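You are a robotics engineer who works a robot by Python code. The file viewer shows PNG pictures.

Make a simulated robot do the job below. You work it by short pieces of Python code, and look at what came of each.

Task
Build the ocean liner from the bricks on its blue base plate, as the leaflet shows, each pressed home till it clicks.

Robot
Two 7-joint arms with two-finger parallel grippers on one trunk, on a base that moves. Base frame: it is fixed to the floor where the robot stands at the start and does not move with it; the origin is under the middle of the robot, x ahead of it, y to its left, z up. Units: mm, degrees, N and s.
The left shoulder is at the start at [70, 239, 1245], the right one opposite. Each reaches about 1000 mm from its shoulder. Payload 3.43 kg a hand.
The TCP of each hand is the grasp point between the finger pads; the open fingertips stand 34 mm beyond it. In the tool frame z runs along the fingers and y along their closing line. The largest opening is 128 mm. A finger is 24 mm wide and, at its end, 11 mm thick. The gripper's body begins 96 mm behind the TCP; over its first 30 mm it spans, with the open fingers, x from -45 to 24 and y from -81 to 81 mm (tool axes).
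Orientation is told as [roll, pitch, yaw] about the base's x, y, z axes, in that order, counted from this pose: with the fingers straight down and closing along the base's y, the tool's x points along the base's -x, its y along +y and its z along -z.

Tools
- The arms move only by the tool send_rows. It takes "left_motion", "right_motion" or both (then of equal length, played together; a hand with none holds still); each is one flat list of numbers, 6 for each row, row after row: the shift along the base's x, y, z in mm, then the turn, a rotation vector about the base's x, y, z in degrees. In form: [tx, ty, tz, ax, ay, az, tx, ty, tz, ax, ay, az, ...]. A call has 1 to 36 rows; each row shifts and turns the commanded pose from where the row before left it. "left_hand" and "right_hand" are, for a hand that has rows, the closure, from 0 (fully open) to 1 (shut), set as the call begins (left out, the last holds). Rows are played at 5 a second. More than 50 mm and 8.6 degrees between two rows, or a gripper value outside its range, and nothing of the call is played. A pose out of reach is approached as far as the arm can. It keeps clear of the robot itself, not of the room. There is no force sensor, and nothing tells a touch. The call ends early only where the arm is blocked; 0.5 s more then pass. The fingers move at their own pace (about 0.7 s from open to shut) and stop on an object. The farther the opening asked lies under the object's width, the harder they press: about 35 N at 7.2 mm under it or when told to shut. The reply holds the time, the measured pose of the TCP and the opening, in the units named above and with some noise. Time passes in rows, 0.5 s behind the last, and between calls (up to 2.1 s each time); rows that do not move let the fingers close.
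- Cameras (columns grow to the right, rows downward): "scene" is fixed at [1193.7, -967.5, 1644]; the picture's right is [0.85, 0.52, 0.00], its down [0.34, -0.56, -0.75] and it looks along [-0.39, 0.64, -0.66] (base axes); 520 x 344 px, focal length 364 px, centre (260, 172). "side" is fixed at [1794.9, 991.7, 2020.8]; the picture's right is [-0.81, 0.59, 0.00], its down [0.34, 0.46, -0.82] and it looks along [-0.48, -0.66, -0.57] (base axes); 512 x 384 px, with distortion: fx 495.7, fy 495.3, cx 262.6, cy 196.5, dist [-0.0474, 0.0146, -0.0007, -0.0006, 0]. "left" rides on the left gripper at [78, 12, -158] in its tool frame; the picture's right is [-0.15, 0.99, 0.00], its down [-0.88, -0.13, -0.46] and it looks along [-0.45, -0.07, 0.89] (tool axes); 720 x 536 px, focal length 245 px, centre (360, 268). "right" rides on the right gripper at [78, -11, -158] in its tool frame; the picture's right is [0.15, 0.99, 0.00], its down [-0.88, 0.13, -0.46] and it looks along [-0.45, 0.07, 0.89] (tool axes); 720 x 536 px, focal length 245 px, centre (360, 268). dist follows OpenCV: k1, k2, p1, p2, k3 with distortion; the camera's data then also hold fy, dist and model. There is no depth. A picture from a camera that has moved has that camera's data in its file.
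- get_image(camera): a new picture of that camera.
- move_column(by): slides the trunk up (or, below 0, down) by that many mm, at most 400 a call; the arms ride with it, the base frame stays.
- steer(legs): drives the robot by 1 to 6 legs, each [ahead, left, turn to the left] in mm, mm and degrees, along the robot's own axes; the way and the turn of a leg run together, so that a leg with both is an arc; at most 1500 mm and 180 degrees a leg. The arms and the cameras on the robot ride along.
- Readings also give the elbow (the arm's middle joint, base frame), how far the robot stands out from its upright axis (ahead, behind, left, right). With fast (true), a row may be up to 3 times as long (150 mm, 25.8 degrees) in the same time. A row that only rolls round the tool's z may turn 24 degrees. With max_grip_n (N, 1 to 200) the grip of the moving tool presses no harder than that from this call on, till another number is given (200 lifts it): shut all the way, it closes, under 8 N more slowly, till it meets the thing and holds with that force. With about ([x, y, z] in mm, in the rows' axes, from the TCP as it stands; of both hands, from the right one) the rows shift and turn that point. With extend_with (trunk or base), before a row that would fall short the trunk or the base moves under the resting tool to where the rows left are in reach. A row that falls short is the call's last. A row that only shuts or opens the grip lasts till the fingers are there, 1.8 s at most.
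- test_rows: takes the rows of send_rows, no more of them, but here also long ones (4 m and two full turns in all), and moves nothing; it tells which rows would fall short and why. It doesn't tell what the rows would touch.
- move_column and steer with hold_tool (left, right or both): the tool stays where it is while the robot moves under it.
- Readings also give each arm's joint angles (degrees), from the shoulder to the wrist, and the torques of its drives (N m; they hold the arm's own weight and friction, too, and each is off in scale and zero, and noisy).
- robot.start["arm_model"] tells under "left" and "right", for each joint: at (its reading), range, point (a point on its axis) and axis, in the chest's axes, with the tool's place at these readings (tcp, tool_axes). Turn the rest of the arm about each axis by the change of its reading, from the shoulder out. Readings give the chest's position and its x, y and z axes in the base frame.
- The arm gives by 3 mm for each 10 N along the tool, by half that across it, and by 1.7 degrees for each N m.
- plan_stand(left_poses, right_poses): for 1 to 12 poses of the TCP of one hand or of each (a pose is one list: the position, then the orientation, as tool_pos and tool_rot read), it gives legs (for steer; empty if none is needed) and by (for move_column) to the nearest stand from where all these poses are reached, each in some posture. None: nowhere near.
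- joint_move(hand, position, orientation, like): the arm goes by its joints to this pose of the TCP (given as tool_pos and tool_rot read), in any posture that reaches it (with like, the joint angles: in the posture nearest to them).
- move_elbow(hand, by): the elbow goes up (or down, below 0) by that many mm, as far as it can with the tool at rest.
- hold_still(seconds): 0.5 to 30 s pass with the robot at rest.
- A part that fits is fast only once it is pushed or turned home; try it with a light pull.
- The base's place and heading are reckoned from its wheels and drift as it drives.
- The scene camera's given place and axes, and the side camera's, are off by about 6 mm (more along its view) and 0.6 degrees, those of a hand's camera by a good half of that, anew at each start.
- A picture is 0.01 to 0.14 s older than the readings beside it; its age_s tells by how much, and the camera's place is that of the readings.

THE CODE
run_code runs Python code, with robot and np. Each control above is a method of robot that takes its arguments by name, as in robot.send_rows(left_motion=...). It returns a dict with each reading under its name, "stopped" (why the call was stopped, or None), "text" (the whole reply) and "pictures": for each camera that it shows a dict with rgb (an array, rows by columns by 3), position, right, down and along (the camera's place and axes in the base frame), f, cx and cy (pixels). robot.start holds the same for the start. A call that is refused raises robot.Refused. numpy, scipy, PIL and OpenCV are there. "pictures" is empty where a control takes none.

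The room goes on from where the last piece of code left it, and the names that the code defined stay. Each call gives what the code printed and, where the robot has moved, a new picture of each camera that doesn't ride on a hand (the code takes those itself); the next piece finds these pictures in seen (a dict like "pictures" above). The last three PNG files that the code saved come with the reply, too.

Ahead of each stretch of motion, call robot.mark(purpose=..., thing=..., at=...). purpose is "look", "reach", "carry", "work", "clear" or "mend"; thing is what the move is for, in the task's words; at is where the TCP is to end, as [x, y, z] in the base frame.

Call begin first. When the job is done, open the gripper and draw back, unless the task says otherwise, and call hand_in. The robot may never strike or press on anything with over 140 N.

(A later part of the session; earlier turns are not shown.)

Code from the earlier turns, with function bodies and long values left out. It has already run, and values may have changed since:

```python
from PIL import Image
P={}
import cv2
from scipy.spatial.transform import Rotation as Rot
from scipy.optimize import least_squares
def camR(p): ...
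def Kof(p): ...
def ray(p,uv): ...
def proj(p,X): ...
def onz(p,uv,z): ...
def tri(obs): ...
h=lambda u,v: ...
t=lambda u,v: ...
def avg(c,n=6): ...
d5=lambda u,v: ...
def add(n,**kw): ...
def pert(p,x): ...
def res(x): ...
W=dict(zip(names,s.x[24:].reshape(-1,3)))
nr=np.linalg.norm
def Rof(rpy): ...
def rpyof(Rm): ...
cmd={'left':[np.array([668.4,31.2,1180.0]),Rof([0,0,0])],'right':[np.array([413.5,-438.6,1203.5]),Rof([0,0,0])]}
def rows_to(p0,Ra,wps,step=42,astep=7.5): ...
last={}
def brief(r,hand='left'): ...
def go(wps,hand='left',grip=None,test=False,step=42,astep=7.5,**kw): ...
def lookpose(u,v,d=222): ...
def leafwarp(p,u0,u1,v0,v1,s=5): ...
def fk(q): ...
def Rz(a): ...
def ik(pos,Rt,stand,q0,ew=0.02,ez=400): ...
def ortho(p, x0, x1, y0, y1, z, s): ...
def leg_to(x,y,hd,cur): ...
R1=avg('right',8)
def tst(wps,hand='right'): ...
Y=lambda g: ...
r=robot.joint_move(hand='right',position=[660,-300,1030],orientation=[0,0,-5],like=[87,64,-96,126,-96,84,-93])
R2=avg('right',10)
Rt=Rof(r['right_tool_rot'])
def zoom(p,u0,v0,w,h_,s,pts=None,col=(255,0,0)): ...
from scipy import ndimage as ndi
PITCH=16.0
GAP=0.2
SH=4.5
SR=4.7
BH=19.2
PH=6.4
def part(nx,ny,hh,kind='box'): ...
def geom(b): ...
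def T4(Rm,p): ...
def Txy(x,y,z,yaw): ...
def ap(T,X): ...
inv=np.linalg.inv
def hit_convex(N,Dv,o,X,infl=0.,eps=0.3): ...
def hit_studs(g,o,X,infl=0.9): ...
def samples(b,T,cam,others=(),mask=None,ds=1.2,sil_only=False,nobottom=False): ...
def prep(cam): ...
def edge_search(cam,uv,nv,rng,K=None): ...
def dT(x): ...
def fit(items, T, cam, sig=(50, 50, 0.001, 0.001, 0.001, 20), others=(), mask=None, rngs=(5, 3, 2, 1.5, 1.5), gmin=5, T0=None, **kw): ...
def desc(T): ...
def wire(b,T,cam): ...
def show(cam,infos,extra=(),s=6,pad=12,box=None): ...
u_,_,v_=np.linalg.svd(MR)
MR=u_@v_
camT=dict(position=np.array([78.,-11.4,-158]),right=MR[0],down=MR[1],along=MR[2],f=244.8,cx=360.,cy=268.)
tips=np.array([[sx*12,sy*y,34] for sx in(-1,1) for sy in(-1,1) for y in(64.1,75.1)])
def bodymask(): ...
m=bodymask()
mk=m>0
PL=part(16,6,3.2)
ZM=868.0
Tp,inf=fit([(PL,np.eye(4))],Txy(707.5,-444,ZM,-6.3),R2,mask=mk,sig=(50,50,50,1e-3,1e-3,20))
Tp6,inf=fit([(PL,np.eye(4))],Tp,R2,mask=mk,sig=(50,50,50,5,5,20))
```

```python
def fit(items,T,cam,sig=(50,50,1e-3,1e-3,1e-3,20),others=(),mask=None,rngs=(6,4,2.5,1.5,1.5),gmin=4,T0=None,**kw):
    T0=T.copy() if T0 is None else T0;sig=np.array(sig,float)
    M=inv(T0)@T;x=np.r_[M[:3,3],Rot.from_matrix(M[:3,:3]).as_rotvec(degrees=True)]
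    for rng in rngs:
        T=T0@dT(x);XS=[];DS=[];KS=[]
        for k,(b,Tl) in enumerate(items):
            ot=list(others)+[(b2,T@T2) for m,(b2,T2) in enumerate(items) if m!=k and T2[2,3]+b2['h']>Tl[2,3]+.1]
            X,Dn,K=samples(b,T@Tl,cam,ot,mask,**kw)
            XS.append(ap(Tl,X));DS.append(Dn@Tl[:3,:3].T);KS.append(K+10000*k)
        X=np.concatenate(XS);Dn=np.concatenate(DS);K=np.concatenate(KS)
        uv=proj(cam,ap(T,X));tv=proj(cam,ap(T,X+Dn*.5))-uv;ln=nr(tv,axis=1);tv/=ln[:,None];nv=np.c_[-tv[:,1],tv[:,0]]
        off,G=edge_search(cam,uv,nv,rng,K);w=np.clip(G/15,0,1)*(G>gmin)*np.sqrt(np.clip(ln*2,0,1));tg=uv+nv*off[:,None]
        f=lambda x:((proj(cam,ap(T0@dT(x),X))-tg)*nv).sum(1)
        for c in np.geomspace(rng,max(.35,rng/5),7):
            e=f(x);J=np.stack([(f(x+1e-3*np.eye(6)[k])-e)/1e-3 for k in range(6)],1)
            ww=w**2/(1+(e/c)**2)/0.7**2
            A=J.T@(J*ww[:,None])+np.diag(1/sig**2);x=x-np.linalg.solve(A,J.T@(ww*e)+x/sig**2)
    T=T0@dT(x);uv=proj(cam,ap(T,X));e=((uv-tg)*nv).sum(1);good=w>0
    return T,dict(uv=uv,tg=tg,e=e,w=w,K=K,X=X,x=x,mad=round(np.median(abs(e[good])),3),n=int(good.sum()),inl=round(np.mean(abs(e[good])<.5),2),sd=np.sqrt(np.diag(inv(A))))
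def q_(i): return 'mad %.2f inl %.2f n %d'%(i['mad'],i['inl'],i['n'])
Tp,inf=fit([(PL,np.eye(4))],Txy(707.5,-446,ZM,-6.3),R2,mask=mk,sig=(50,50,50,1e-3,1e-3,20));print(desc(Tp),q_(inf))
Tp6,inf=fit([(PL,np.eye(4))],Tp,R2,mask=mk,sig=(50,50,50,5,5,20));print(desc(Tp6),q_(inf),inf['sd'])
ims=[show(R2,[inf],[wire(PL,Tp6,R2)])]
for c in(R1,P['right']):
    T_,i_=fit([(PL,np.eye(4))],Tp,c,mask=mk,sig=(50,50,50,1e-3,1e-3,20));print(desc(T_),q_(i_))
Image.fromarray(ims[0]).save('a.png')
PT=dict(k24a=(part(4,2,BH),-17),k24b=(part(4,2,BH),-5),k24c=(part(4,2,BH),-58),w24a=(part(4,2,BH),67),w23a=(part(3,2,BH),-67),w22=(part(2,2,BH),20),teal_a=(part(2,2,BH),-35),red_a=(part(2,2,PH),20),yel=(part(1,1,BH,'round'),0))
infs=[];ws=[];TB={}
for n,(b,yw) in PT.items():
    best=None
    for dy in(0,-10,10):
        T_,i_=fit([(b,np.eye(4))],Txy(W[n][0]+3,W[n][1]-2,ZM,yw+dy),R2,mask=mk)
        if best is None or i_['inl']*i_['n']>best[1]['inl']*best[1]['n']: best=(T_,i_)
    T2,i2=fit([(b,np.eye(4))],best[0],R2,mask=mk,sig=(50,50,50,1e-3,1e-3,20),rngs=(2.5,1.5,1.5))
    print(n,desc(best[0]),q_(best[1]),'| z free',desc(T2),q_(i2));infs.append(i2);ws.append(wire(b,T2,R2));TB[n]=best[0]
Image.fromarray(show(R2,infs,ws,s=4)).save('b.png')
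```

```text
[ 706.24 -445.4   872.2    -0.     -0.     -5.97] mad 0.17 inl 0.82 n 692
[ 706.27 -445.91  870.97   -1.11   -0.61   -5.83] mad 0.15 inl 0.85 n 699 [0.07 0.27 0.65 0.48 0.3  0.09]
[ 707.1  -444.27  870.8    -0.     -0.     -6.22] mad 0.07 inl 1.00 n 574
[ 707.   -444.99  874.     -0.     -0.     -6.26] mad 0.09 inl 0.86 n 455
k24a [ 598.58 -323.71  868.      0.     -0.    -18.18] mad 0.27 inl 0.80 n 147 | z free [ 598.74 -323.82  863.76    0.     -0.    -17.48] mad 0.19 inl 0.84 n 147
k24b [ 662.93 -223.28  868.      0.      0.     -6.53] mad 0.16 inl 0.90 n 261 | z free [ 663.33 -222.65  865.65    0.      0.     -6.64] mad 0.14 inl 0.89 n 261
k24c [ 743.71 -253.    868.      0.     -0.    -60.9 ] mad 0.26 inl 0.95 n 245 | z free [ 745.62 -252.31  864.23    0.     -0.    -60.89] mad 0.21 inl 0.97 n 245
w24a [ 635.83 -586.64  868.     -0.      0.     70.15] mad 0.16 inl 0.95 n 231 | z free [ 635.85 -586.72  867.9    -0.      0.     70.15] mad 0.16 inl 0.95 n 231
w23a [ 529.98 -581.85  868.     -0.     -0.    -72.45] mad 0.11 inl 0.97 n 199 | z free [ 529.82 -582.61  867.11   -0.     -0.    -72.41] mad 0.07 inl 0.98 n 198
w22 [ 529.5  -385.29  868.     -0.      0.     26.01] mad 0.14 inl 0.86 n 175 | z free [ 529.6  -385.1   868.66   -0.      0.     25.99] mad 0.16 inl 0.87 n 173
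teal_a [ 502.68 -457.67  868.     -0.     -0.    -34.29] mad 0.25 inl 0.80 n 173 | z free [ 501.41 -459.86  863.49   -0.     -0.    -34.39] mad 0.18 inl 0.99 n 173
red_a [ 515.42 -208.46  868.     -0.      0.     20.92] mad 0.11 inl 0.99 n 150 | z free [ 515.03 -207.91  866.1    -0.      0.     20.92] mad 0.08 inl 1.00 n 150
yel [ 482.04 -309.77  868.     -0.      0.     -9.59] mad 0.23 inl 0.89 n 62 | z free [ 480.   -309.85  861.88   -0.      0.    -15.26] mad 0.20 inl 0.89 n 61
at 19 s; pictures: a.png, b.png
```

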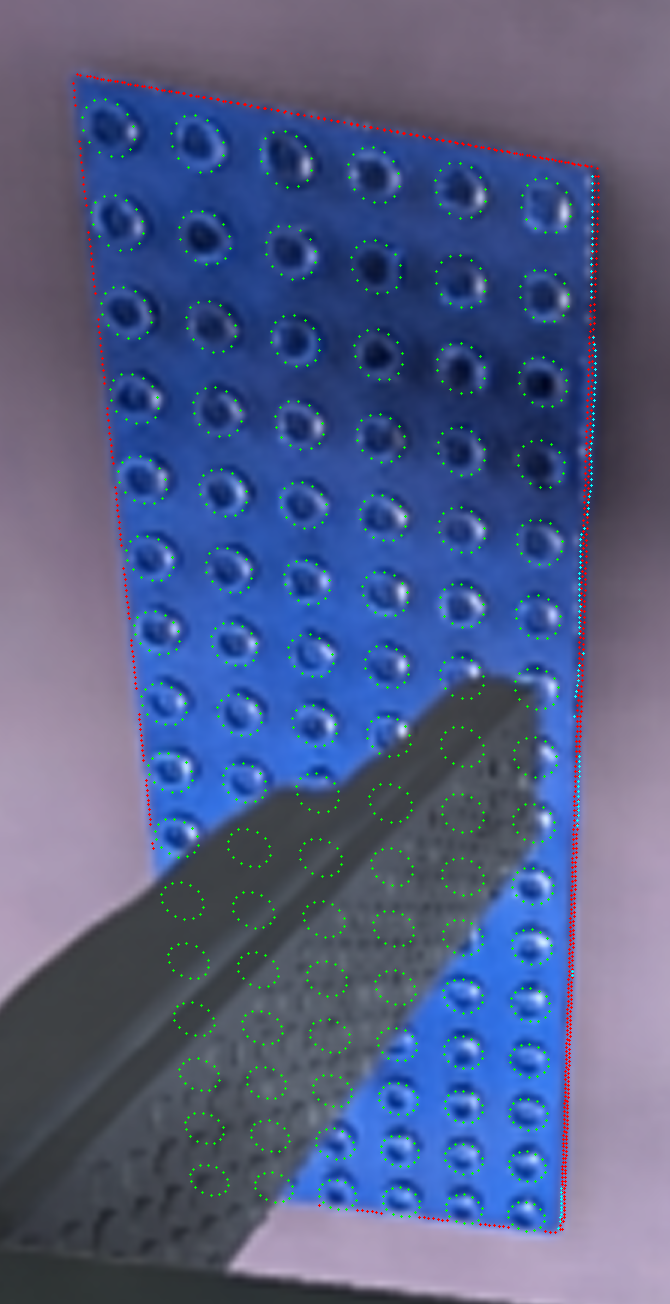

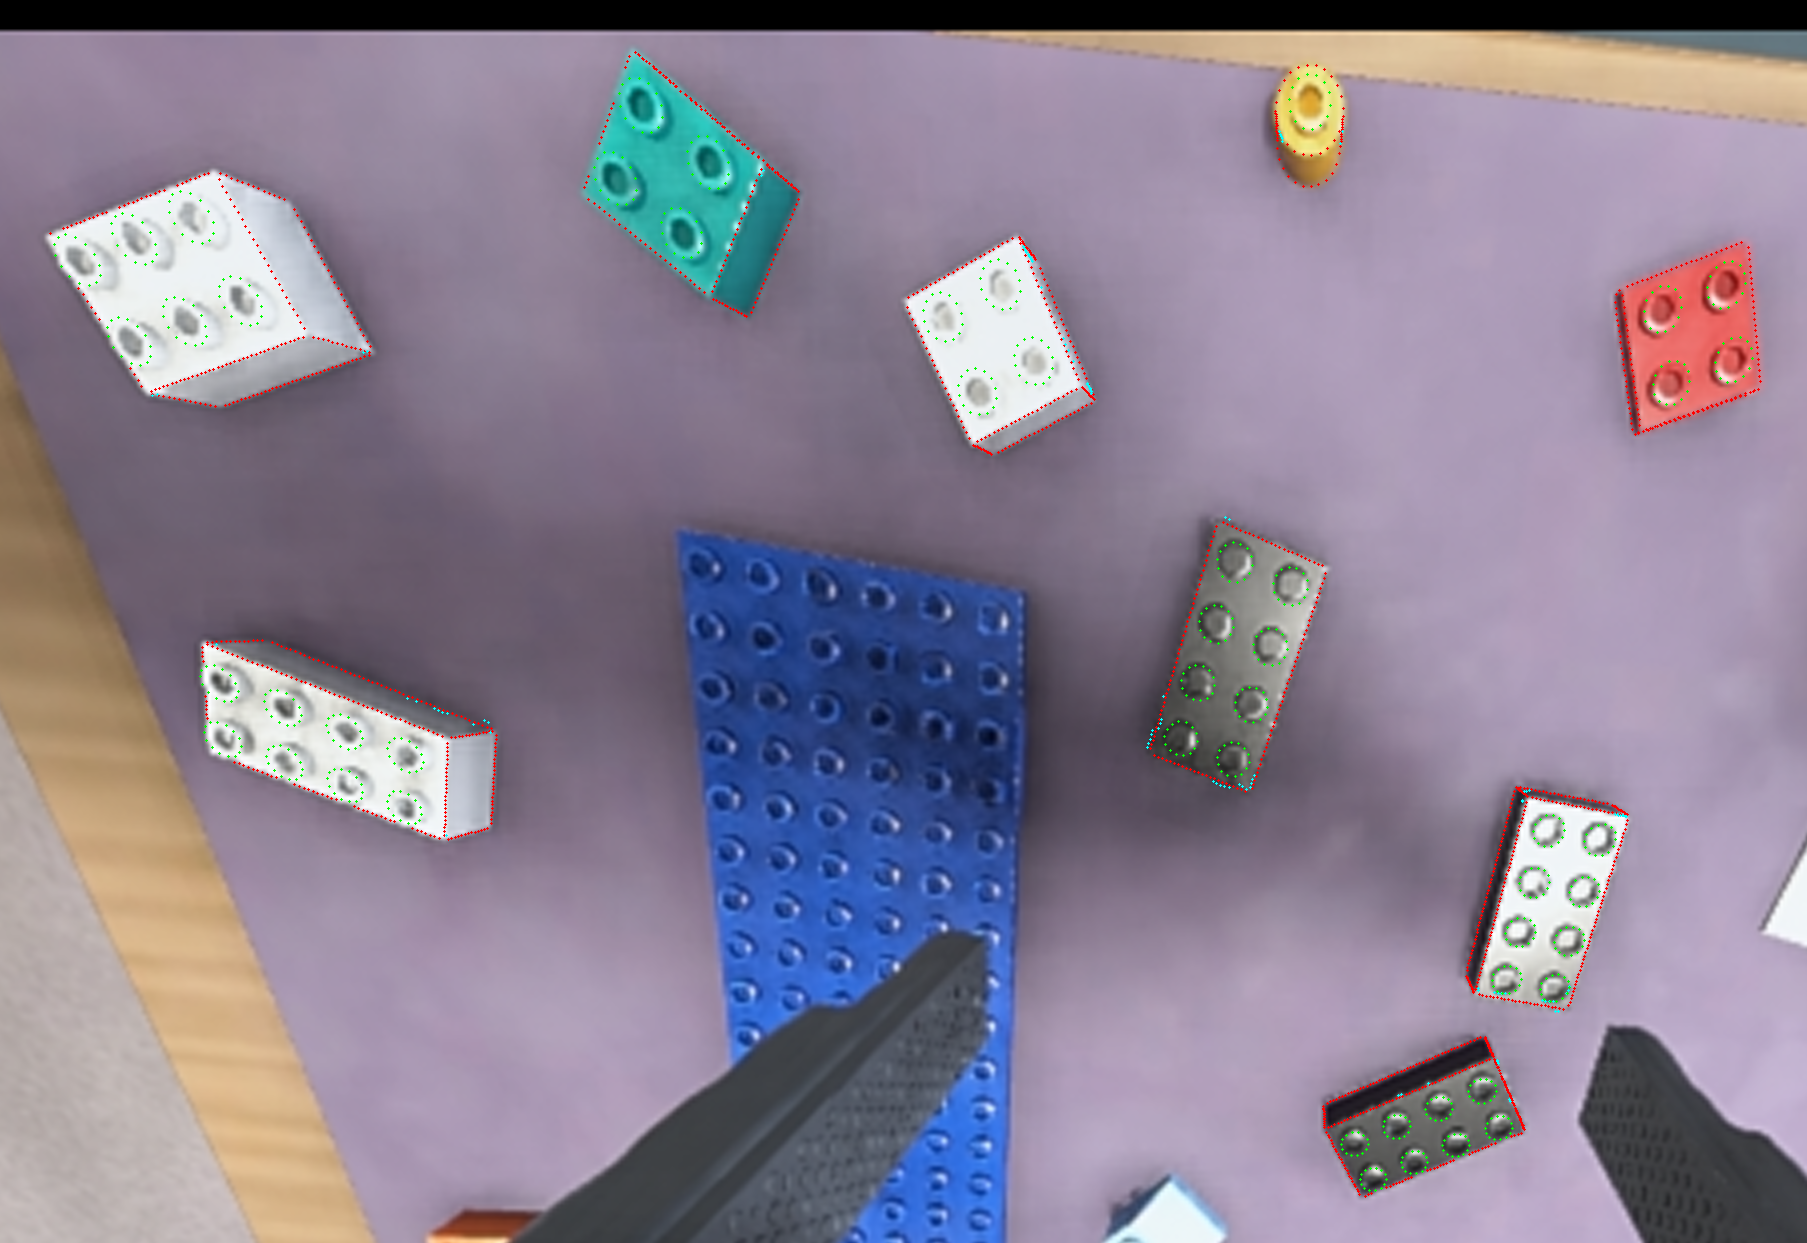

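```python
# tool pose as told by the camera; TIP = where the fingertips' middle really is in that frame
TcamN=T4(MR.T,[78.,-11.4,-158])
def Tcam(p):
    u_,_,v_=np.linalg.svd(camR(p)); return T4((u_@v_).T,p['position'])
def Ttool(p): return Tcam(p)@inv(TcamN)
def tdesc(T): return np.r_[T[:3,3],rpyof(T[:3,:3])].round(2)
TIP=np.array([-2.0,-1.4,31.0])
LOG=[]
def look(n=10,tag=''):
    p=avg('right',n); p['T']=Ttool(p); p['cmd']=T4(cmd['right'][1],cmd['right'][0]); p['r']=last['r']; p['tag']=tag; LOG.append(p)
    print('  cam-tool',tdesc(p['T']),' minus cmd',(tdesc(p['T'])-tdesc(p['cmd'])).round(2)); return p
def G(wps,**k): return go(wps,hand='right',**k)
def clos(op): return float(np.clip(1-op/128.2,0,1))
def tool_for(tip,yaw): return np.array(tip,float)-Y(yaw)@TIP
print(tdesc(Ttool(R2)))
Tb=TB['k24b'];yw=desc(Tb)[5]
ph=tool_for([*Tb[:2,3],ZM+BH+SH+10],yw)
robot.mark(purpose='reach',thing='black 2x4 brick',at=[float(v) for v in ph-[0,0,27]])
r=G([(ph+[0,-10,35],Y(yw)),(ph,Y(yw),20)],grip=clos(50))
p=look(tag='hover k24b')
Image.fromarray(p['rgb']).resize((1440,1072),Image.LANCZOS).save('a.png')
```

```text
[ 661.02 -300.44 1030.72    0.      0.43   -4.93]
t 20.2 pos [662.3, -222.5, 933.5] rot [0.1, 0.0, -6.6] open 50.2 stopped None | cmd [ 661.1 -221.7  932.7] [ 0.   0.  -6.5]
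   q [75.7, 51.8, -96.7, 120.1, -106.9, 79.1, -82.6] elbow [630.0, -551.4, 1242.7] chest [113.6, -151.5, 1318.2]
  cam-tool [ 662.76 -222.61  932.79   -0.07    0.22   -6.56]  minus cmd [ 1.66 -0.95  0.09 -0.07  0.22 -0.03]
at 20 s; pictures: scene, side, a.png
```

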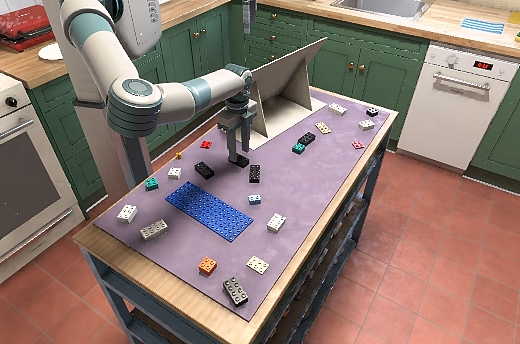

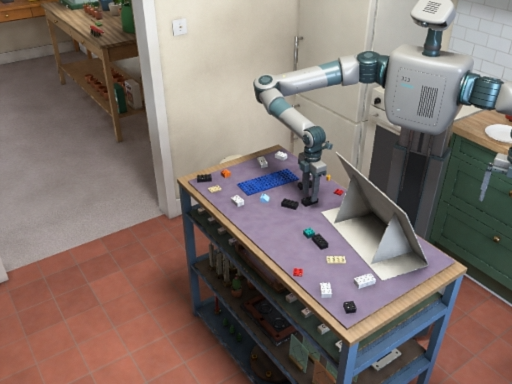

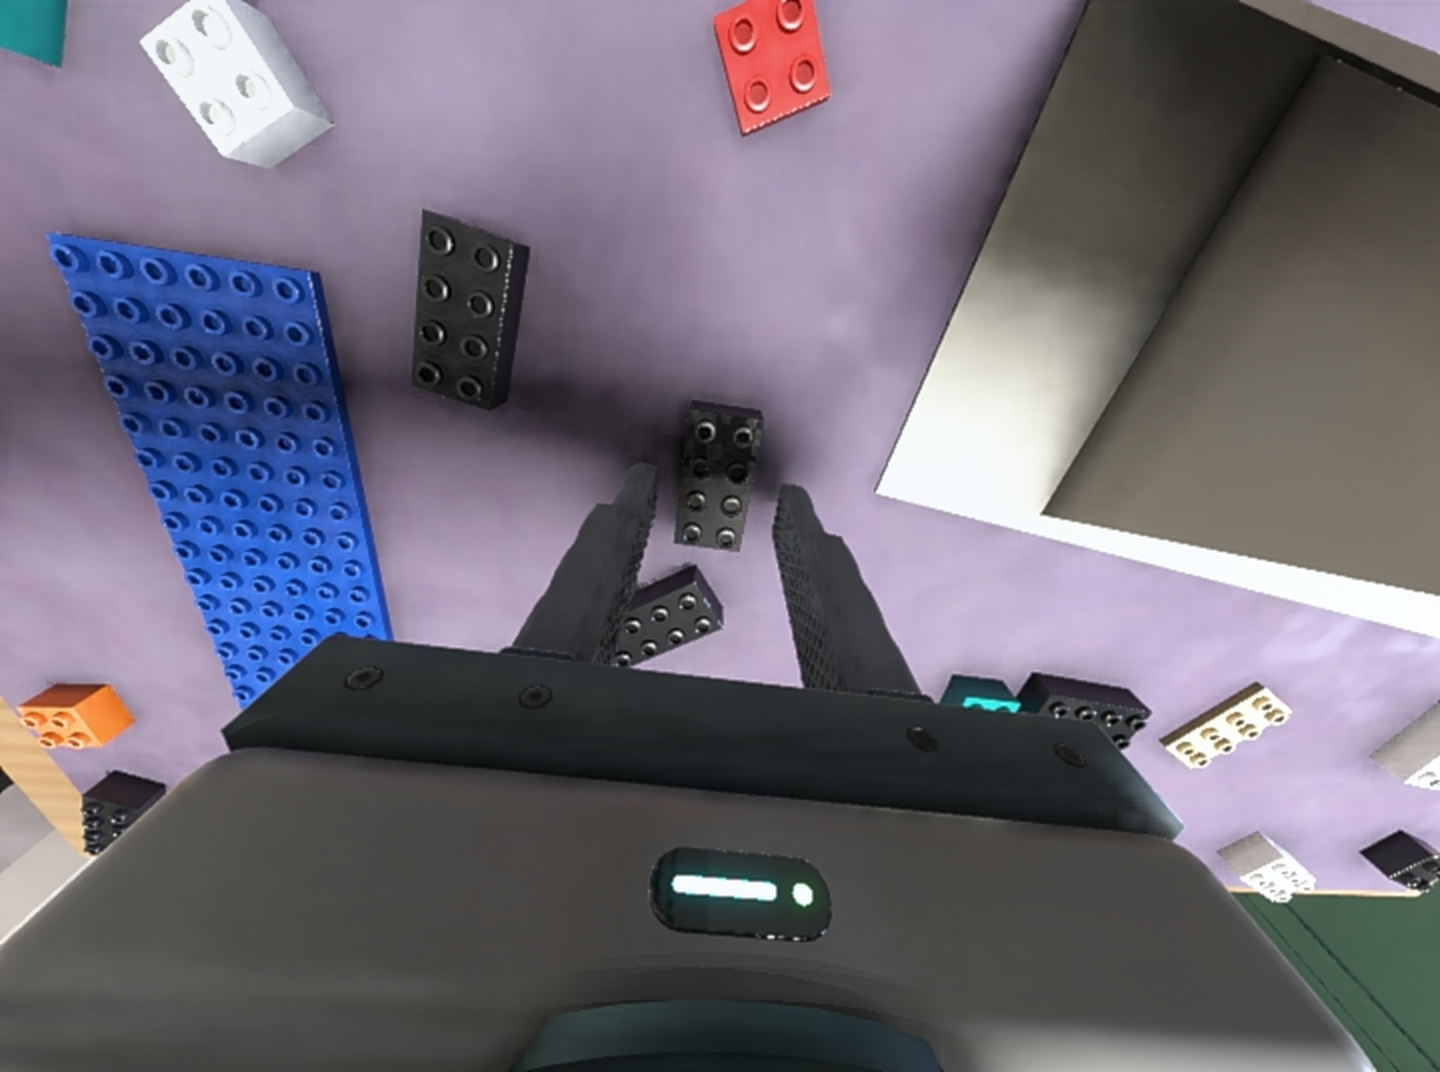

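```python
BM=bodymask()
def fmask(op,grow=2):
    m=BM.copy()
    for sy in(-1,1):
        for (z0,z1,t0,t1) in[(34,24,11,13),(24,-8,13,16),(-8,-100,22,27)]:
            V=np.array([[sx*12.5,sy*(op/2+tt),z] for sx in(-1,1) for z,th in((z0,t0),(z1,t1)) for tt in(0,th)])+TIP-[0,0,34]
            cv2.fillConvexPoly(m,cv2.convexHull(proj(camT,V).round().astype(np.int32)),1)
    return ndi.binary_dilation(m>0,iterations=grow)
def gam(p,g=0.6):
    q=dict(p);q.pop('flt',None);q['rgb']=(255*(p['rgb']/255.)**g).astype(np.uint8);return q
mk=fmask(50.2)
for th in (4.8,6.4,9.6):
    PL=part(16,6,th)
    T_,i_=fit([(PL,np.eye(4))],Txy(706.3,-445.4,875.4-th,-6.0),p,mask=mk,sig=(50,50,50,5,5,20));print(th,desc(T_),q_(i_),i_['sd'])
PL=part(16,6,6.4)
Tp,ip=fit([(PL,np.eye(4))],Txy(706.3,-445.4,869,-6.0),p,mask=mk,sig=(50,50,50,5,5,20))
T_,i_=fit([(PL,np.eye(4))],Txy(706.3,-445.4,869,-6.0),p,mask=mk,sig=(50,50,50,1e-3,1e-3,20));print('level',desc(T_),q_(i_))
T_,i_=fit([(PL,np.eye(4))],Txy(706.3,-445.4,869,-6.0),R2,mask=fmask(128),sig=(50,50,50,5,5,20));print('R2',desc(T_),q_(i_))
infs=[ip];ws=[wire(PL,Tp,p)]
for n in['k24a','k24b','w22','red_a']:
    b=PT[n][0];T1,i1=fit([(b,np.eye(4))],TB[n],p,mask=mk);T2,i2=fit([(b,np.eye(4))],TB[n],p,mask=mk,sig=(50,50,50,1e-3,1e-3,20))
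    print(n,desc(TB[n]),desc(T1),q_(i1),'|',desc(T2),q_(i2));infs.append(i1);ws.append(wire(b,T1,p))
    if n=='k24b': Tb=T1;ib=i1
Image.fromarray(show(gam(p),infs,ws,s=4)).save('a.png')
tips=np.array([[sx*11.5,sy*25.1,0] for sx in(-1,1) for sy in(-1,1)])+TIP
z=show(gam(p),[ib],[wire(PT['k24b'][0],Tb,p),proj(camT,tips)],s=9,box=(290,185,440,300));Image.fromarray(z).save('b.png')
```

```text
4.8 [ 706.77 -437.63  880.21    2.47   -0.82   -5.81] mad 0.08 inl 0.95 n 474 [0.14 1.67 1.83 0.49 0.12 0.09]
6.4 [ 706.2  -459.63  854.79   -3.76   -0.22   -6.22] mad 0.09 inl 0.96 n 535 [0.12 1.37 1.49 0.46 0.14 0.1 ]
9.6 [ 705.61 -483.76  826.75  -11.88   -0.02   -6.41] mad 0.10 inl 0.85 n 612 [0.1  0.93 0.99 0.39 0.16 0.1 ]
level [ 706.42 -448.38  866.9    -0.     -0.     -6.33] mad 0.33 inl 0.82 n 500
R2 [ 706.32 -446.92  866.12   -1.83   -1.07   -5.75] mad 0.22 inl 0.71 n 705
k24a [ 598.58 -323.71  868.      0.     -0.    -18.18] [ 598.36 -324.41  868.     -0.     -0.    -17.65] mad 0.40 inl 0.53 n 243 | [ 598.57 -325.76  865.35   -0.     -0.    -17.69] mad 0.27 inl 0.85 n 243
k24b [ 662.93 -223.28  868.      0.      0.     -6.53] [ 663.29 -224.83  868.      0.      0.     -6.5 ] mad 0.18 inl 0.83 n 166 | [ 663.71 -224.75  866.46    0.      0.     -6.62] mad 0.11 inl 0.89 n 167
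w22 [ 529.5  -385.29  868.     -0.      0.     26.01] [ 529.69 -385.68  868.     -0.      0.     25.98] mad 0.23 inl 0.82 n 137 | [ 529.28 -387.23  865.88   -0.      0.     26.09] mad 0.20 inl 0.96 n 140
red_a [ 515.42 -208.46  868.     -0.      0.     20.92] [ 515.95 -209.73  868.     -0.      0.     20.88] mad 0.21 inl 0.82 n 122 | [ 515.26 -209.58  865.01   -0.      0.     20.96] mad 0.13 inl 0.97 n 123
at 20 s; pictures: a.png, b.png
```

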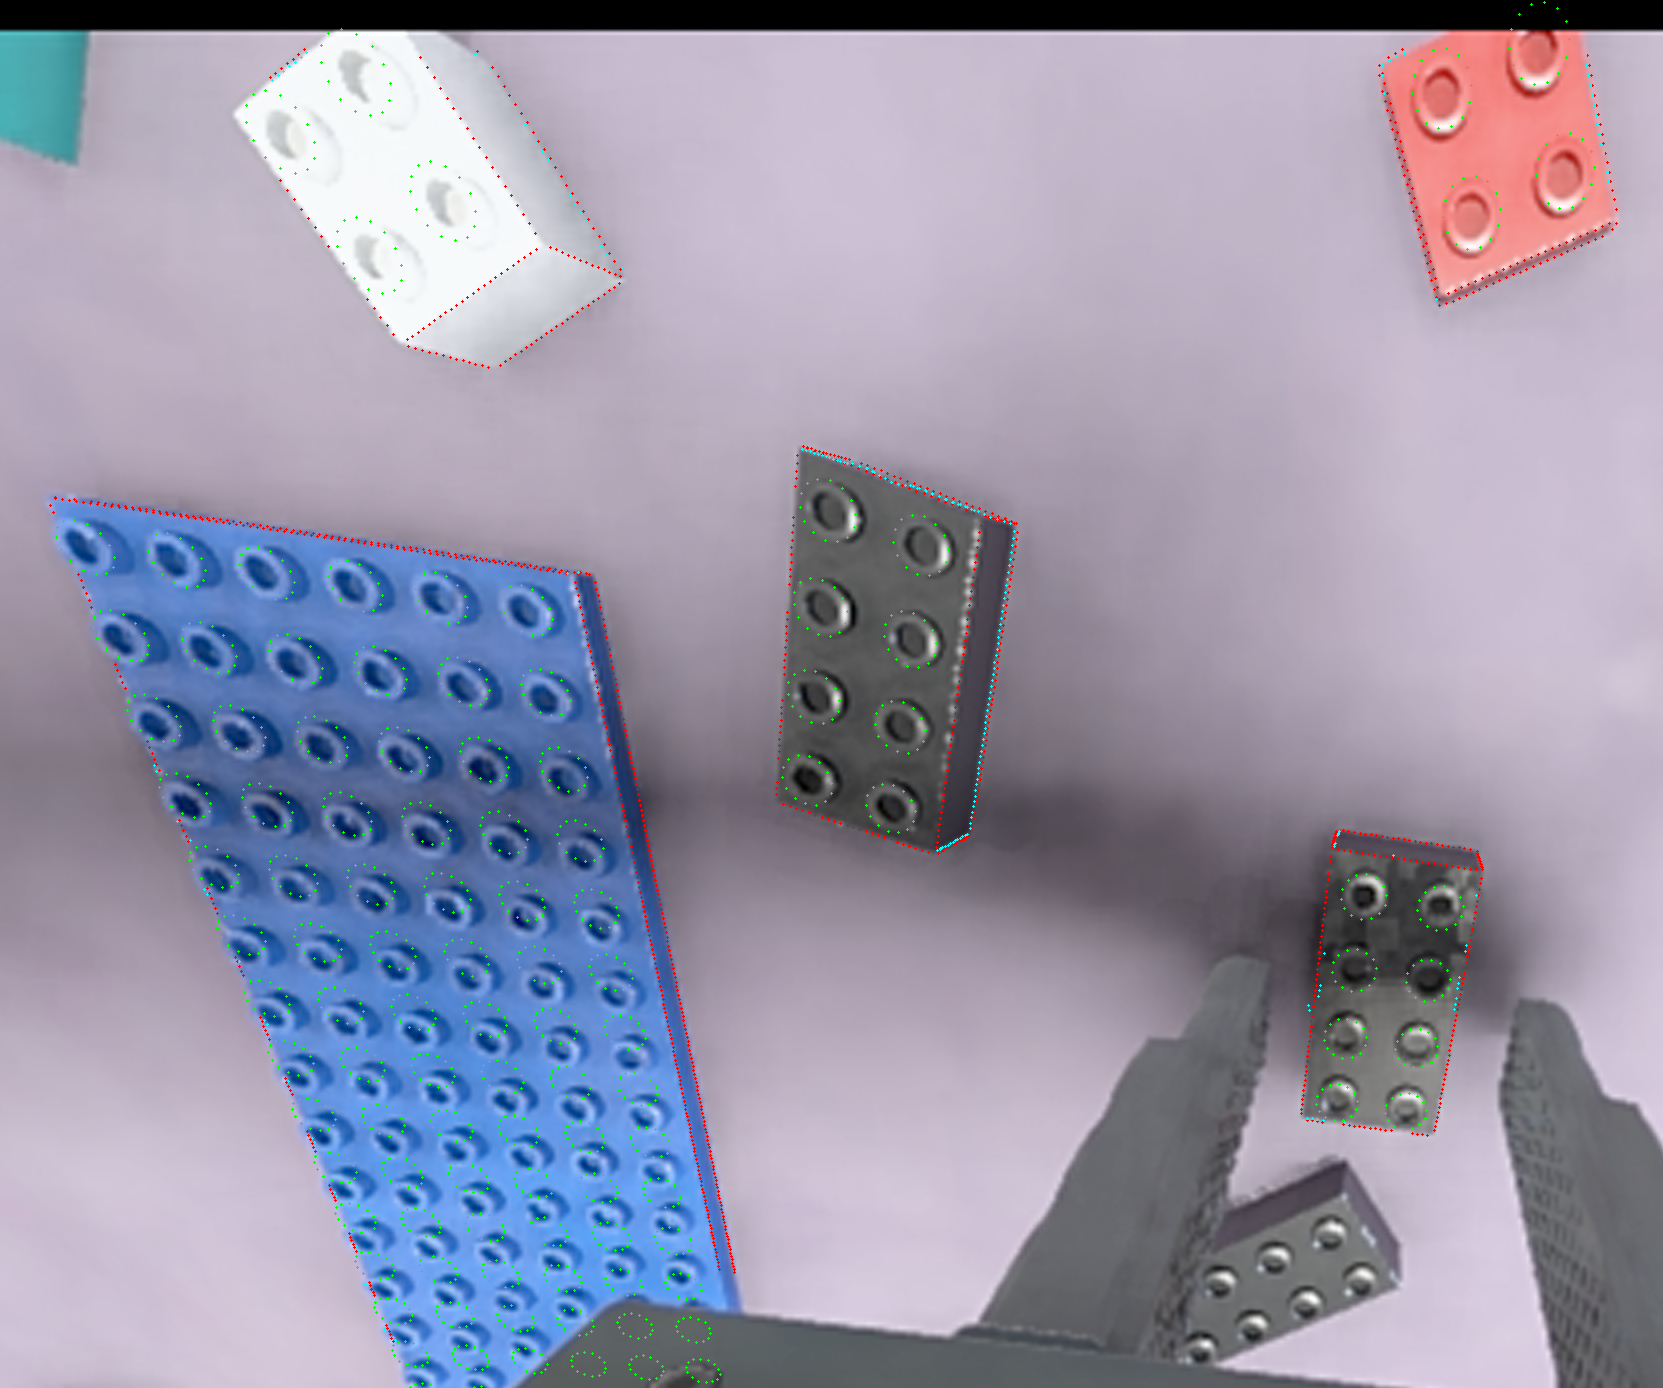

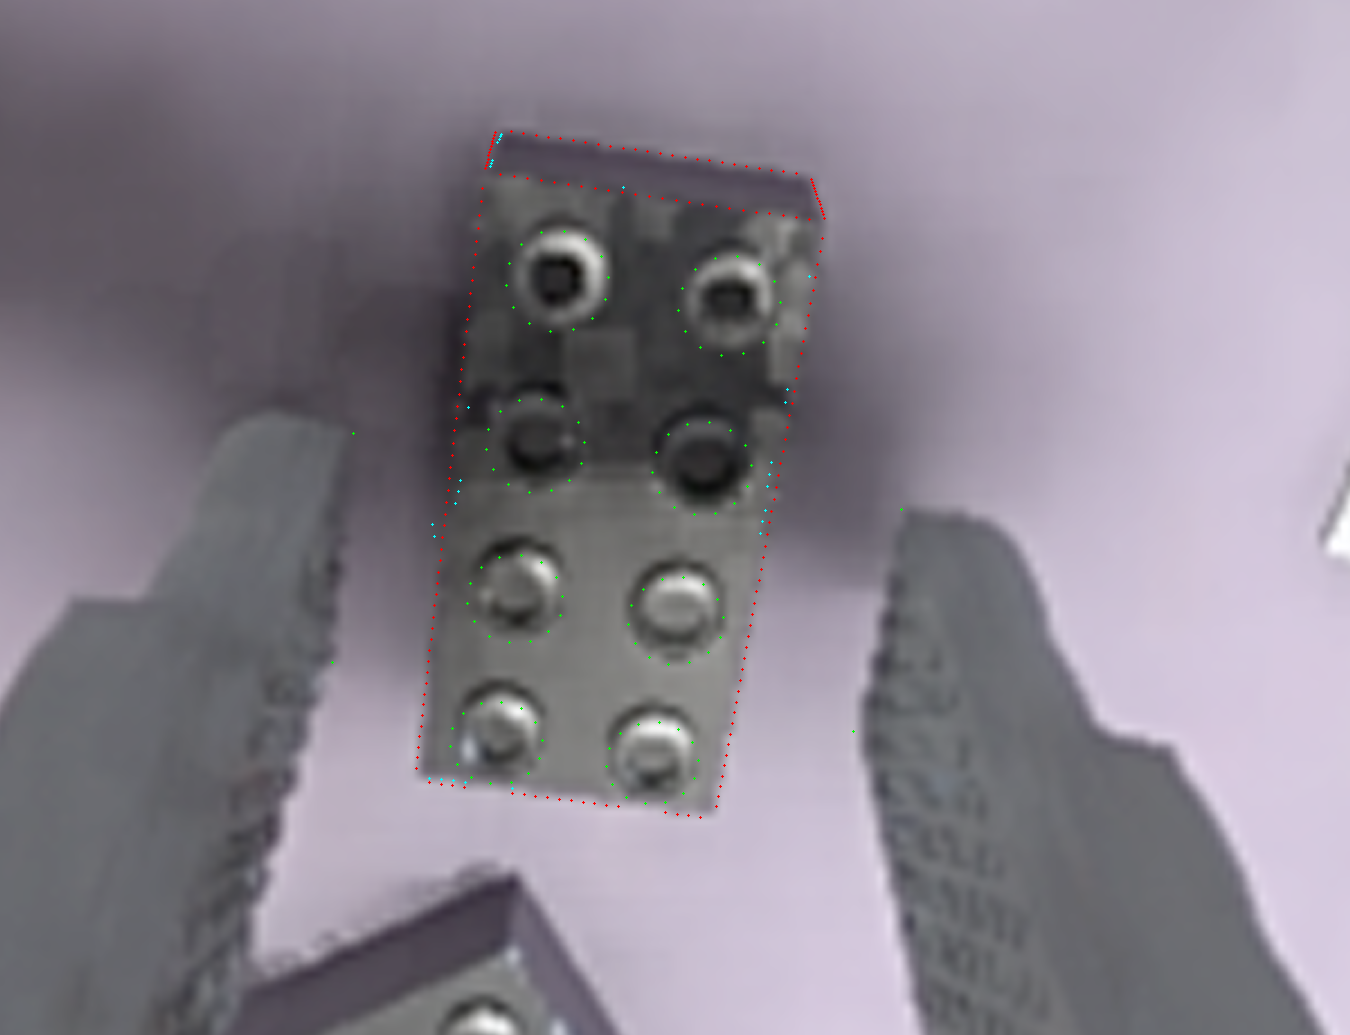

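```python
def rect(cam,T,x0,x1,y0,y1,z,s):
    # rows along -x.. picture: right=+y, down=+x in T's frame
    xs=np.arange(x0,x1,1/s);ys=np.arange(y0,y1,1/s);Yg,Xg=np.meshgrid(ys,xs)
    uv=proj(cam,ap(T,np.c_[Xg.ravel(),Yg.ravel(),np.full(Xg.size,z)])).reshape(*Xg.shape,2).astype(np.float32)
    return cv2.remap(cam['rgb'],uv[...,0],uv[...,1],cv2.INTER_CUBIC)
PL=part(16,6,5.3)
ims=[]
for c,op in((R2,128),(p,50)):
    T_,i_=fit([(PL,np.eye(4))],Txy(706.3,-445.4,870,-6.0),c,mask=fmask(op),sig=(50,50,50,.2,.2,20));print(desc(T_),q_(i_))
    z=rect(gam(c),T_,-136,20,-56,56,5.3+4.5,7.5)
    for s_ in geom(PL)['studs']: cv2.circle(z,(int((s_[1]+56)*7.5),int((s_[0]+136)*7.5)),2,(255,0,0),-1)
    ims.append(z)
Image.fromarray(np.concatenate(ims,1)).save('a.png')
```

```text
[ 706.26 -445.82  869.53   -0.08   -0.15   -5.97] mad 0.20 inl 0.73 n 689
[ 706.49 -447.07  869.2     0.03   -0.28   -6.16] mad 0.09 inl 0.99 n 495
at 20 s; pictures: a.png
```

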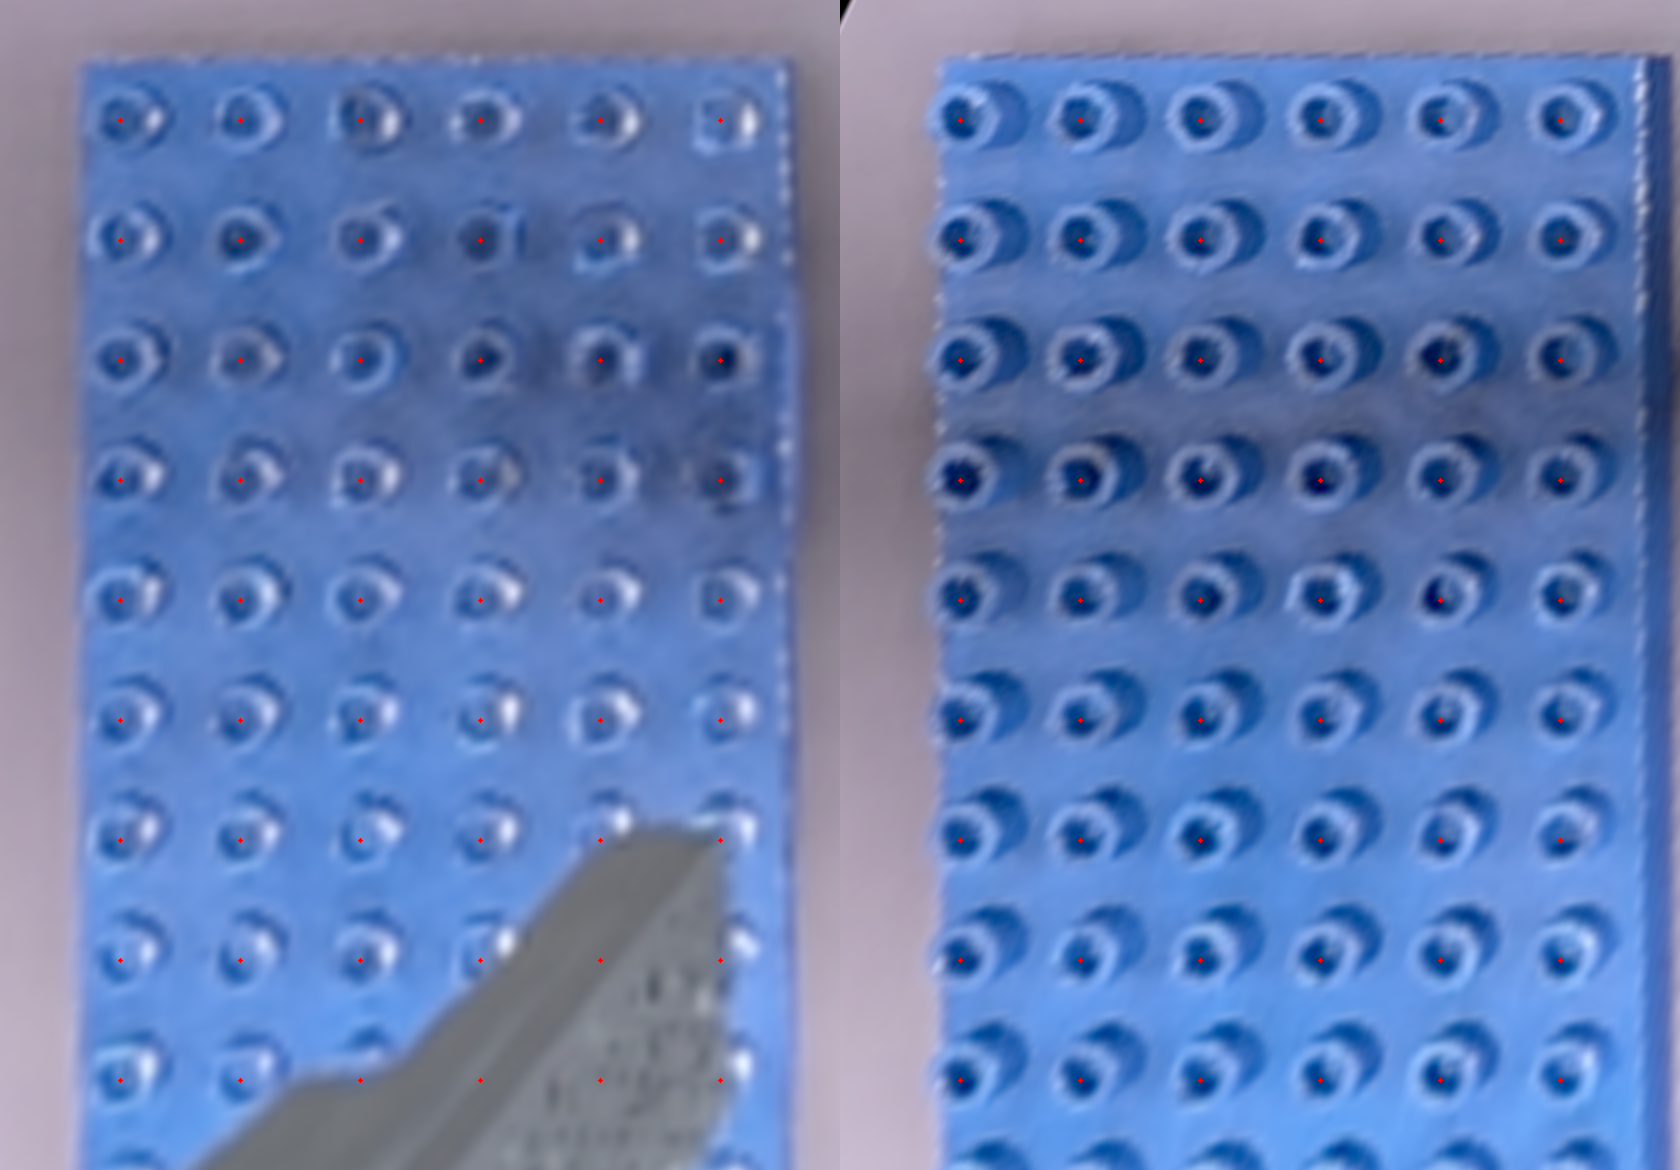

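```python
_s=5.0;_r=np.hypot(*np.meshgrid(*[np.arange(-24,25)/_s]*2))
_hole=1/(1+np.exp((_r-2.5)/.25));_ring=np.exp(-((_r-3.7)/.7)**2)
TPL=(_ring/_ring.sum()-_hole/_hole.sum()).astype(np.float32)
def find_studs(b,T,cam,others=(),mask=None,rng=2.0):
    g=geom(b);S_=g['studs'];z=g['H']+SH;an=np.linspace(0,2*np.pi,8,endpoint=False)
    ring=(np.c_[S_,np.full(len(S_),z)][:,None]+np.c_[4.6*np.cos(an),4.6*np.sin(an),0*an][None]).reshape(-1,3);Xw=ap(T,ring)
    uv=proj(cam,Xw);Hh,Ww=cam['rgb'].shape[:2]
    ok=(uv[:,0]>1)&(uv[:,0]<Ww-2)&(uv[:,1]>1)&(uv[:,1]<Hh-2)
    if mask is not None:
        ui=np.clip(uv.round().astype(int),0,[Ww-1,Hh-1]);ok&=~mask[ui[:,1],ui[:,0]]
    for b2,T2 in others:
        g2=geom(b2);Ti=inv(T2);o2=ap(Ti,cam['position']);X2=ap(Ti,Xw)
        ok&=~hit_convex(g2['N'],g2['D'],o2,X2,infl=0.5,eps=-0.5)
        if T2[2,3]+b2['h']>T[2,3]+b['h']+3: ok&=~hit_studs(g2,o2,X2,0.2)
    ok=ok.reshape(-1,8).all(1);X=[];U=[];Wt=[]
    if 'lg' not in cam: cam['lg']=np.log(cam['rgb'].astype(np.float32).mean(-1)+25)
    n=int(24+rng*_s);gr=np.arange(-n,n+1)/_s;A,B=np.meshgrid(gr,gr,indexing='ij')
    for s in S_[ok]:
        q=proj(cam,ap(T,np.c_[s[0]+A.ravel(),s[1]+B.ravel(),np.full(A.size,z)])).reshape(*A.shape,2).astype(np.float32)
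        c=cv2.matchTemplate(cv2.remap(cam['lg'],q[...,0],q[...,1],cv2.INTER_CUBIC,borderMode=cv2.BORDER_REPLICATE),TPL,cv2.TM_CCORR)
        i,j=np.unravel_index(c.argmax(),c.shape)
        if min(i,j)==0 or max(i,j)==len(c)-1 or c[i,j]<0.03: continue
        di=.5*(c[i-1,j]-c[i+1,j])/(c[i-1,j]-2*c[i,j]+c[i+1,j]);dj=.5*(c[i,j-1]-c[i,j+1])/(c[i,j-1]-2*c[i,j]+c[i,j+1])
        m=(len(c)-1)/2;X.append([*s,z]);U.append(proj(cam,ap(T,[s[0]+(i+di-m)/_s,s[1]+(j+dj-m)/_s,z]))[0]);Wt.append(min(1,c[i,j]/.15))
    return np.array(X).reshape(-1,3),np.array(U).reshape(-1,2),np.array(Wt)
def fit(items,T,cam,sig=(50,50,1e-3,1e-3,1e-3,20),others=(),mask=None,rngs=(6,4,2.5,1.5,1.5),gmin=4,T0=None,ws=1.0,we=1.0,**kw):
    T0=T.copy() if T0 is None else T0;sig=np.array(sig,float)
    M=inv(T0)@T;x=np.r_[M[:3,3],Rot.from_matrix(M[:3,:3]).as_rotvec(degrees=True)]
    for rng in rngs:
        T=T0@dT(x);XS=[];DS=[];KS=[];SX=[];SU=[];SW=[]
        for k,(b,Tl) in enumerate(items):
            ot=list(others)+[(b2,T@T2) for m,(b2,T2) in enumerate(items) if m!=k and T2[2,3]+b2['h']>Tl[2,3]+.1]
            X,Dn,K=samples(b,T@Tl,cam,ot,mask,**kw)
            XS.append(ap(Tl,X));DS.append(Dn@Tl[:3,:3].T);KS.append(K+10000*k)
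            if ws>0:
                a_,u_,w_=find_studs(b,T@Tl,cam,ot,mask,min(3.5,max(1.6,rng*.8)));SX.append(ap(Tl,a_));SU.append(u_);SW.append(w_)
        X=np.concatenate(XS);Dn=np.concatenate(DS);K=np.concatenate(KS)
        SX=np.concatenate(SX) if SX else np.zeros((0,3));SU=np.concatenate(SU) if SU else np.zeros((0,2));SW=np.concatenate(SW) if SW else np.zeros(0)
        uv=proj(cam,ap(T,X));tv=proj(cam,ap(T,X+Dn*.5))-uv;ln=nr(tv,axis=1);tv/=ln[:,None];nv=np.c_[-tv[:,1],tv[:,0]]
        off,Gm=edge_search(cam,uv,nv,rng,K);w=np.clip(Gm/15,0,1)*(Gm>gmin)*np.sqrt(np.clip(ln*2,0,1));tg=uv+nv*off[:,None]
        f=lambda x:np.r_[((proj(cam,ap(T0@dT(x),X))-tg)*nv).sum(1),(proj(cam,ap(T0@dT(x),SX))-SU).ravel()]
        wa=np.r_[we*w/0.9,np.repeat(ws*SW/0.35,2)]
        for c in np.geomspace(rng,max(.4,rng/5),7):
            e=f(x);J=np.stack([(f(x+1e-3*np.eye(6)[k])-e)/1e-3 for k in range(6)],1)
            ww=wa**2/(1+(e/c)**2)
            A=J.T@(J*ww[:,None])+np.diag(1/sig**2);x=x-np.linalg.solve(A,J.T@(ww*e)+x/sig**2)
    T=T0@dT(x);uv=proj(cam,ap(T,X));e=((uv-tg)*nv).sum(1);good=w>0;se=proj(cam,ap(T,SX))-SU
    return T,dict(uv=uv,tg=tg,nv=nv,e=e,w=w,K=K,X=X,x=x,mad=np.median(abs(e[good])),n=int(good.sum()),inl=np.mean(abs(e[good])<.5),sd=np.sqrt(np.diag(inv(A))),SX=SX,SU=SU,SW=SW,se=se)
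def q_(i): return 'edge mad %.2f inl %.2f n %d; studs %d mad %.2f'%(i['mad'],i['inl'],i['n'],len(i['SX']),np.median(nr(i['se'],axis=1)) if len(i['SX']) else 0)
I4=np.eye(4)
for SH in(3.6,4.0,4.5):
  for c,op in((R2,128),(p,50)):
    T_,i_=fit([(PL,I4)],Txy(706.3,-446.4,869.3,-6.1),c,mask=fmask(op),sig=(50,50,50,5,5,20),rngs=(2.5,1.5,1.5));print(SH,desc(T_),q_(i_),i_['se'].mean(0))
    if SH==4.5:
        T_,i_=fit([(PL,I4)],Txy(706.3,-446.4,869.3,-6.1),c,mask=fmask(op),sig=(50,50,50,5,5,20),rngs=(2.5,1.5,1.5),we=0.01);print('  studs only',desc(T_),q_(i_),i_['sd'])
```

```text
3.6 [ 706.26 -445.43  871.41    0.5    -0.32   -6.01] edge mad 0.26 inl 0.69 n 730; studs 55 mad 0.19 [ 0.09 -0.01]
3.6 [ 706.25 -446.85  870.1    -0.25   -0.3    -6.1 ] edge mad 0.36 inl 0.68 n 510; studs 63 mad 0.24 [0.21 0.01]
4.0 [ 706.26 -445.5   871.03    0.28   -0.35   -6.01] edge mad 0.23 inl 0.69 n 706; studs 55 mad 0.18 [ 0.06 -0.01]
4.0 [ 706.28 -446.94  869.67   -0.1    -0.32   -6.09] edge mad 0.22 inl 0.79 n 504; studs 63 mad 0.17 [0.14 0.02]
4.5 [ 706.28 -445.6   870.53    0.03   -0.39   -6.01] edge mad 0.20 inl 0.70 n 691; studs 55 mad 0.14 [ 0.02 -0.01]
  studs only [ 706.24 -445.58  870.73   -0.08   -0.37   -6.05] edge mad 0.24 inl 0.70 n 691; studs 55 mad 0.15 [0.14 0.19 0.35 0.31 0.19 0.07]
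4.5 [ 706.35 -447.17  869.08   -0.02   -0.36   -6.06] edge mad 0.08 inl 0.91 n 496; studs 63 mad 0.12 [0.01 0.04]
  studs only [ 706.23 -446.92  869.3     0.08   -0.34   -6.08] edge mad 0.11 inl 0.85 n 496; studs 63 mad 0.10 [0.08 0.18 0.18 0.1  0.08 0.06]
at 20 s; pictures: none, as the robot has not moved
```

```python
for c,op,ns in((R2,128,list(PT)),(p,50,['k24a','k24b','w22','red_a'])):
    Tq,i_=fit([(PL,I4)],Txy(706.3,-446.4,869.3,-6.1),c,mask=fmask(op),sig=(50,50,50,5,5,20),rngs=(2.5,1.5,1.5));Tq=Tq@Txy(0,0,5.3,0)
    for n in ns:
        b=PT[n][0];d=desc(inv(Tq)@TB[n]);T_=Tq@Txy(d[0],d[1],-7,d[5])
        T1,i1=fit([(b,I4)],T_,c,mask=fmask(op),sig=(50,50,50,1e-3,1e-3,20),rngs=(3,2,1.5))
        T2,i2=fit([(b,I4)],T1,c,mask=fmask(op),sig=(50,50,50,1e-3,1e-3,20),rngs=(2,1.5),we=.01)
        print(n,desc(inv(Tq)@T1)[[0,1,2,5]],q_(i1),'| studs only',desc(inv(Tq)@T2)[[0,1,2,5]],i2['sd'][2].round(1))
Image.fromarray(np.concatenate([zoom(gam(p),130,120,60,60,12),zoom(gam(p),350,20,75,60,12)],1)).save('a.png')
```

```text
k24a [-119.59  109.83  -10.18  -11.71] edge mad 0.19 inl 0.86 n 147; studs 1 mad 1.31 | studs only [-117.51  108.67  -11.16   -9.98] 3.0
k24b [-65.88 217.27  -9.97  -0.75] edge mad 0.16 inl 0.84 n 261; studs 0 mad 0.00 | studs only [-65.96 217.27  -9.97  -0.74] 45.5
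k24c [ 17.4  196.12  -7.92 -54.78] edge mad 0.33 inl 0.64 n 208; studs 8 mad 0.58 | studs only [ 17.1  196.22  -5.91 -55.47] 2.8
w24a [ -54.99 -147.82   -7.87   76.04] edge mad 0.18 inl 0.95 n 232; studs 8 mad 0.17 | studs only [ -55.39 -146.     -6.04   75.76] 2.0
w23a [-161.1  -155.26   -8.29  -66.17] edge mad 0.18 inl 0.98 n 197; studs 6 mad 0.25 | studs only [-161.02 -155.26   -8.38  -65.79] 2.5
w22 [-181.96   41.6    -6.06   32.05] edge mad 0.18 inl 0.84 n 180; studs 4 mad 0.18 | studs only [-181.88   41.74   -5.44   31.81] 4.3
teal_a [-201.95  -35.06   -9.92  -28.29] edge mad 0.17 inl 0.97 n 173; studs 4 mad 0.19 | studs only [-200.89  -32.52   -5.27  -28.21] 3.6
red_a [-214.96  216.29   -7.85   26.88] edge mad 0.10 inl 0.99 n 150; studs 4 mad 0.35 | studs only [-214.64  216.29   -6.56   27.06] 4.3
yel [-238.58  111.55  -10.11   -6.1 ] edge mad 0.25 inl 0.83 n 60; studs 1 mad 0.21 | studs only [-238.68  111.69  -10.08   -6.1 ] 46.9
k24a [-119.97  109.69   -7.68  -11.46] edge mad 0.28 inl 0.80 n 243; studs 8 mad 0.21 | studs only [-120.06  110.38   -6.4   -11.51] 0.9
k24b [-65.84 216.69  -7.44  -0.49] edge mad 0.11 inl 0.91 n 165; studs 4 mad 0.92 | studs only [-67.74 216.64   0.69   0.05] 1.4
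w22 [-182.29   40.79   -7.42   32.28] edge mad 0.23 inl 0.99 n 141; studs 3 mad 0.28 | studs only [-181.99   41.59   -6.25   32.55] 1.8
red_a [-215.04  216.11   -7.68   27.05] edge mad 0.14 inl 0.96 n 123; studs 3 mad 0.20 | studs only [-214.31  216.21   -5.25   27.22] 2.4
at 20 s; pictures: a.png
```

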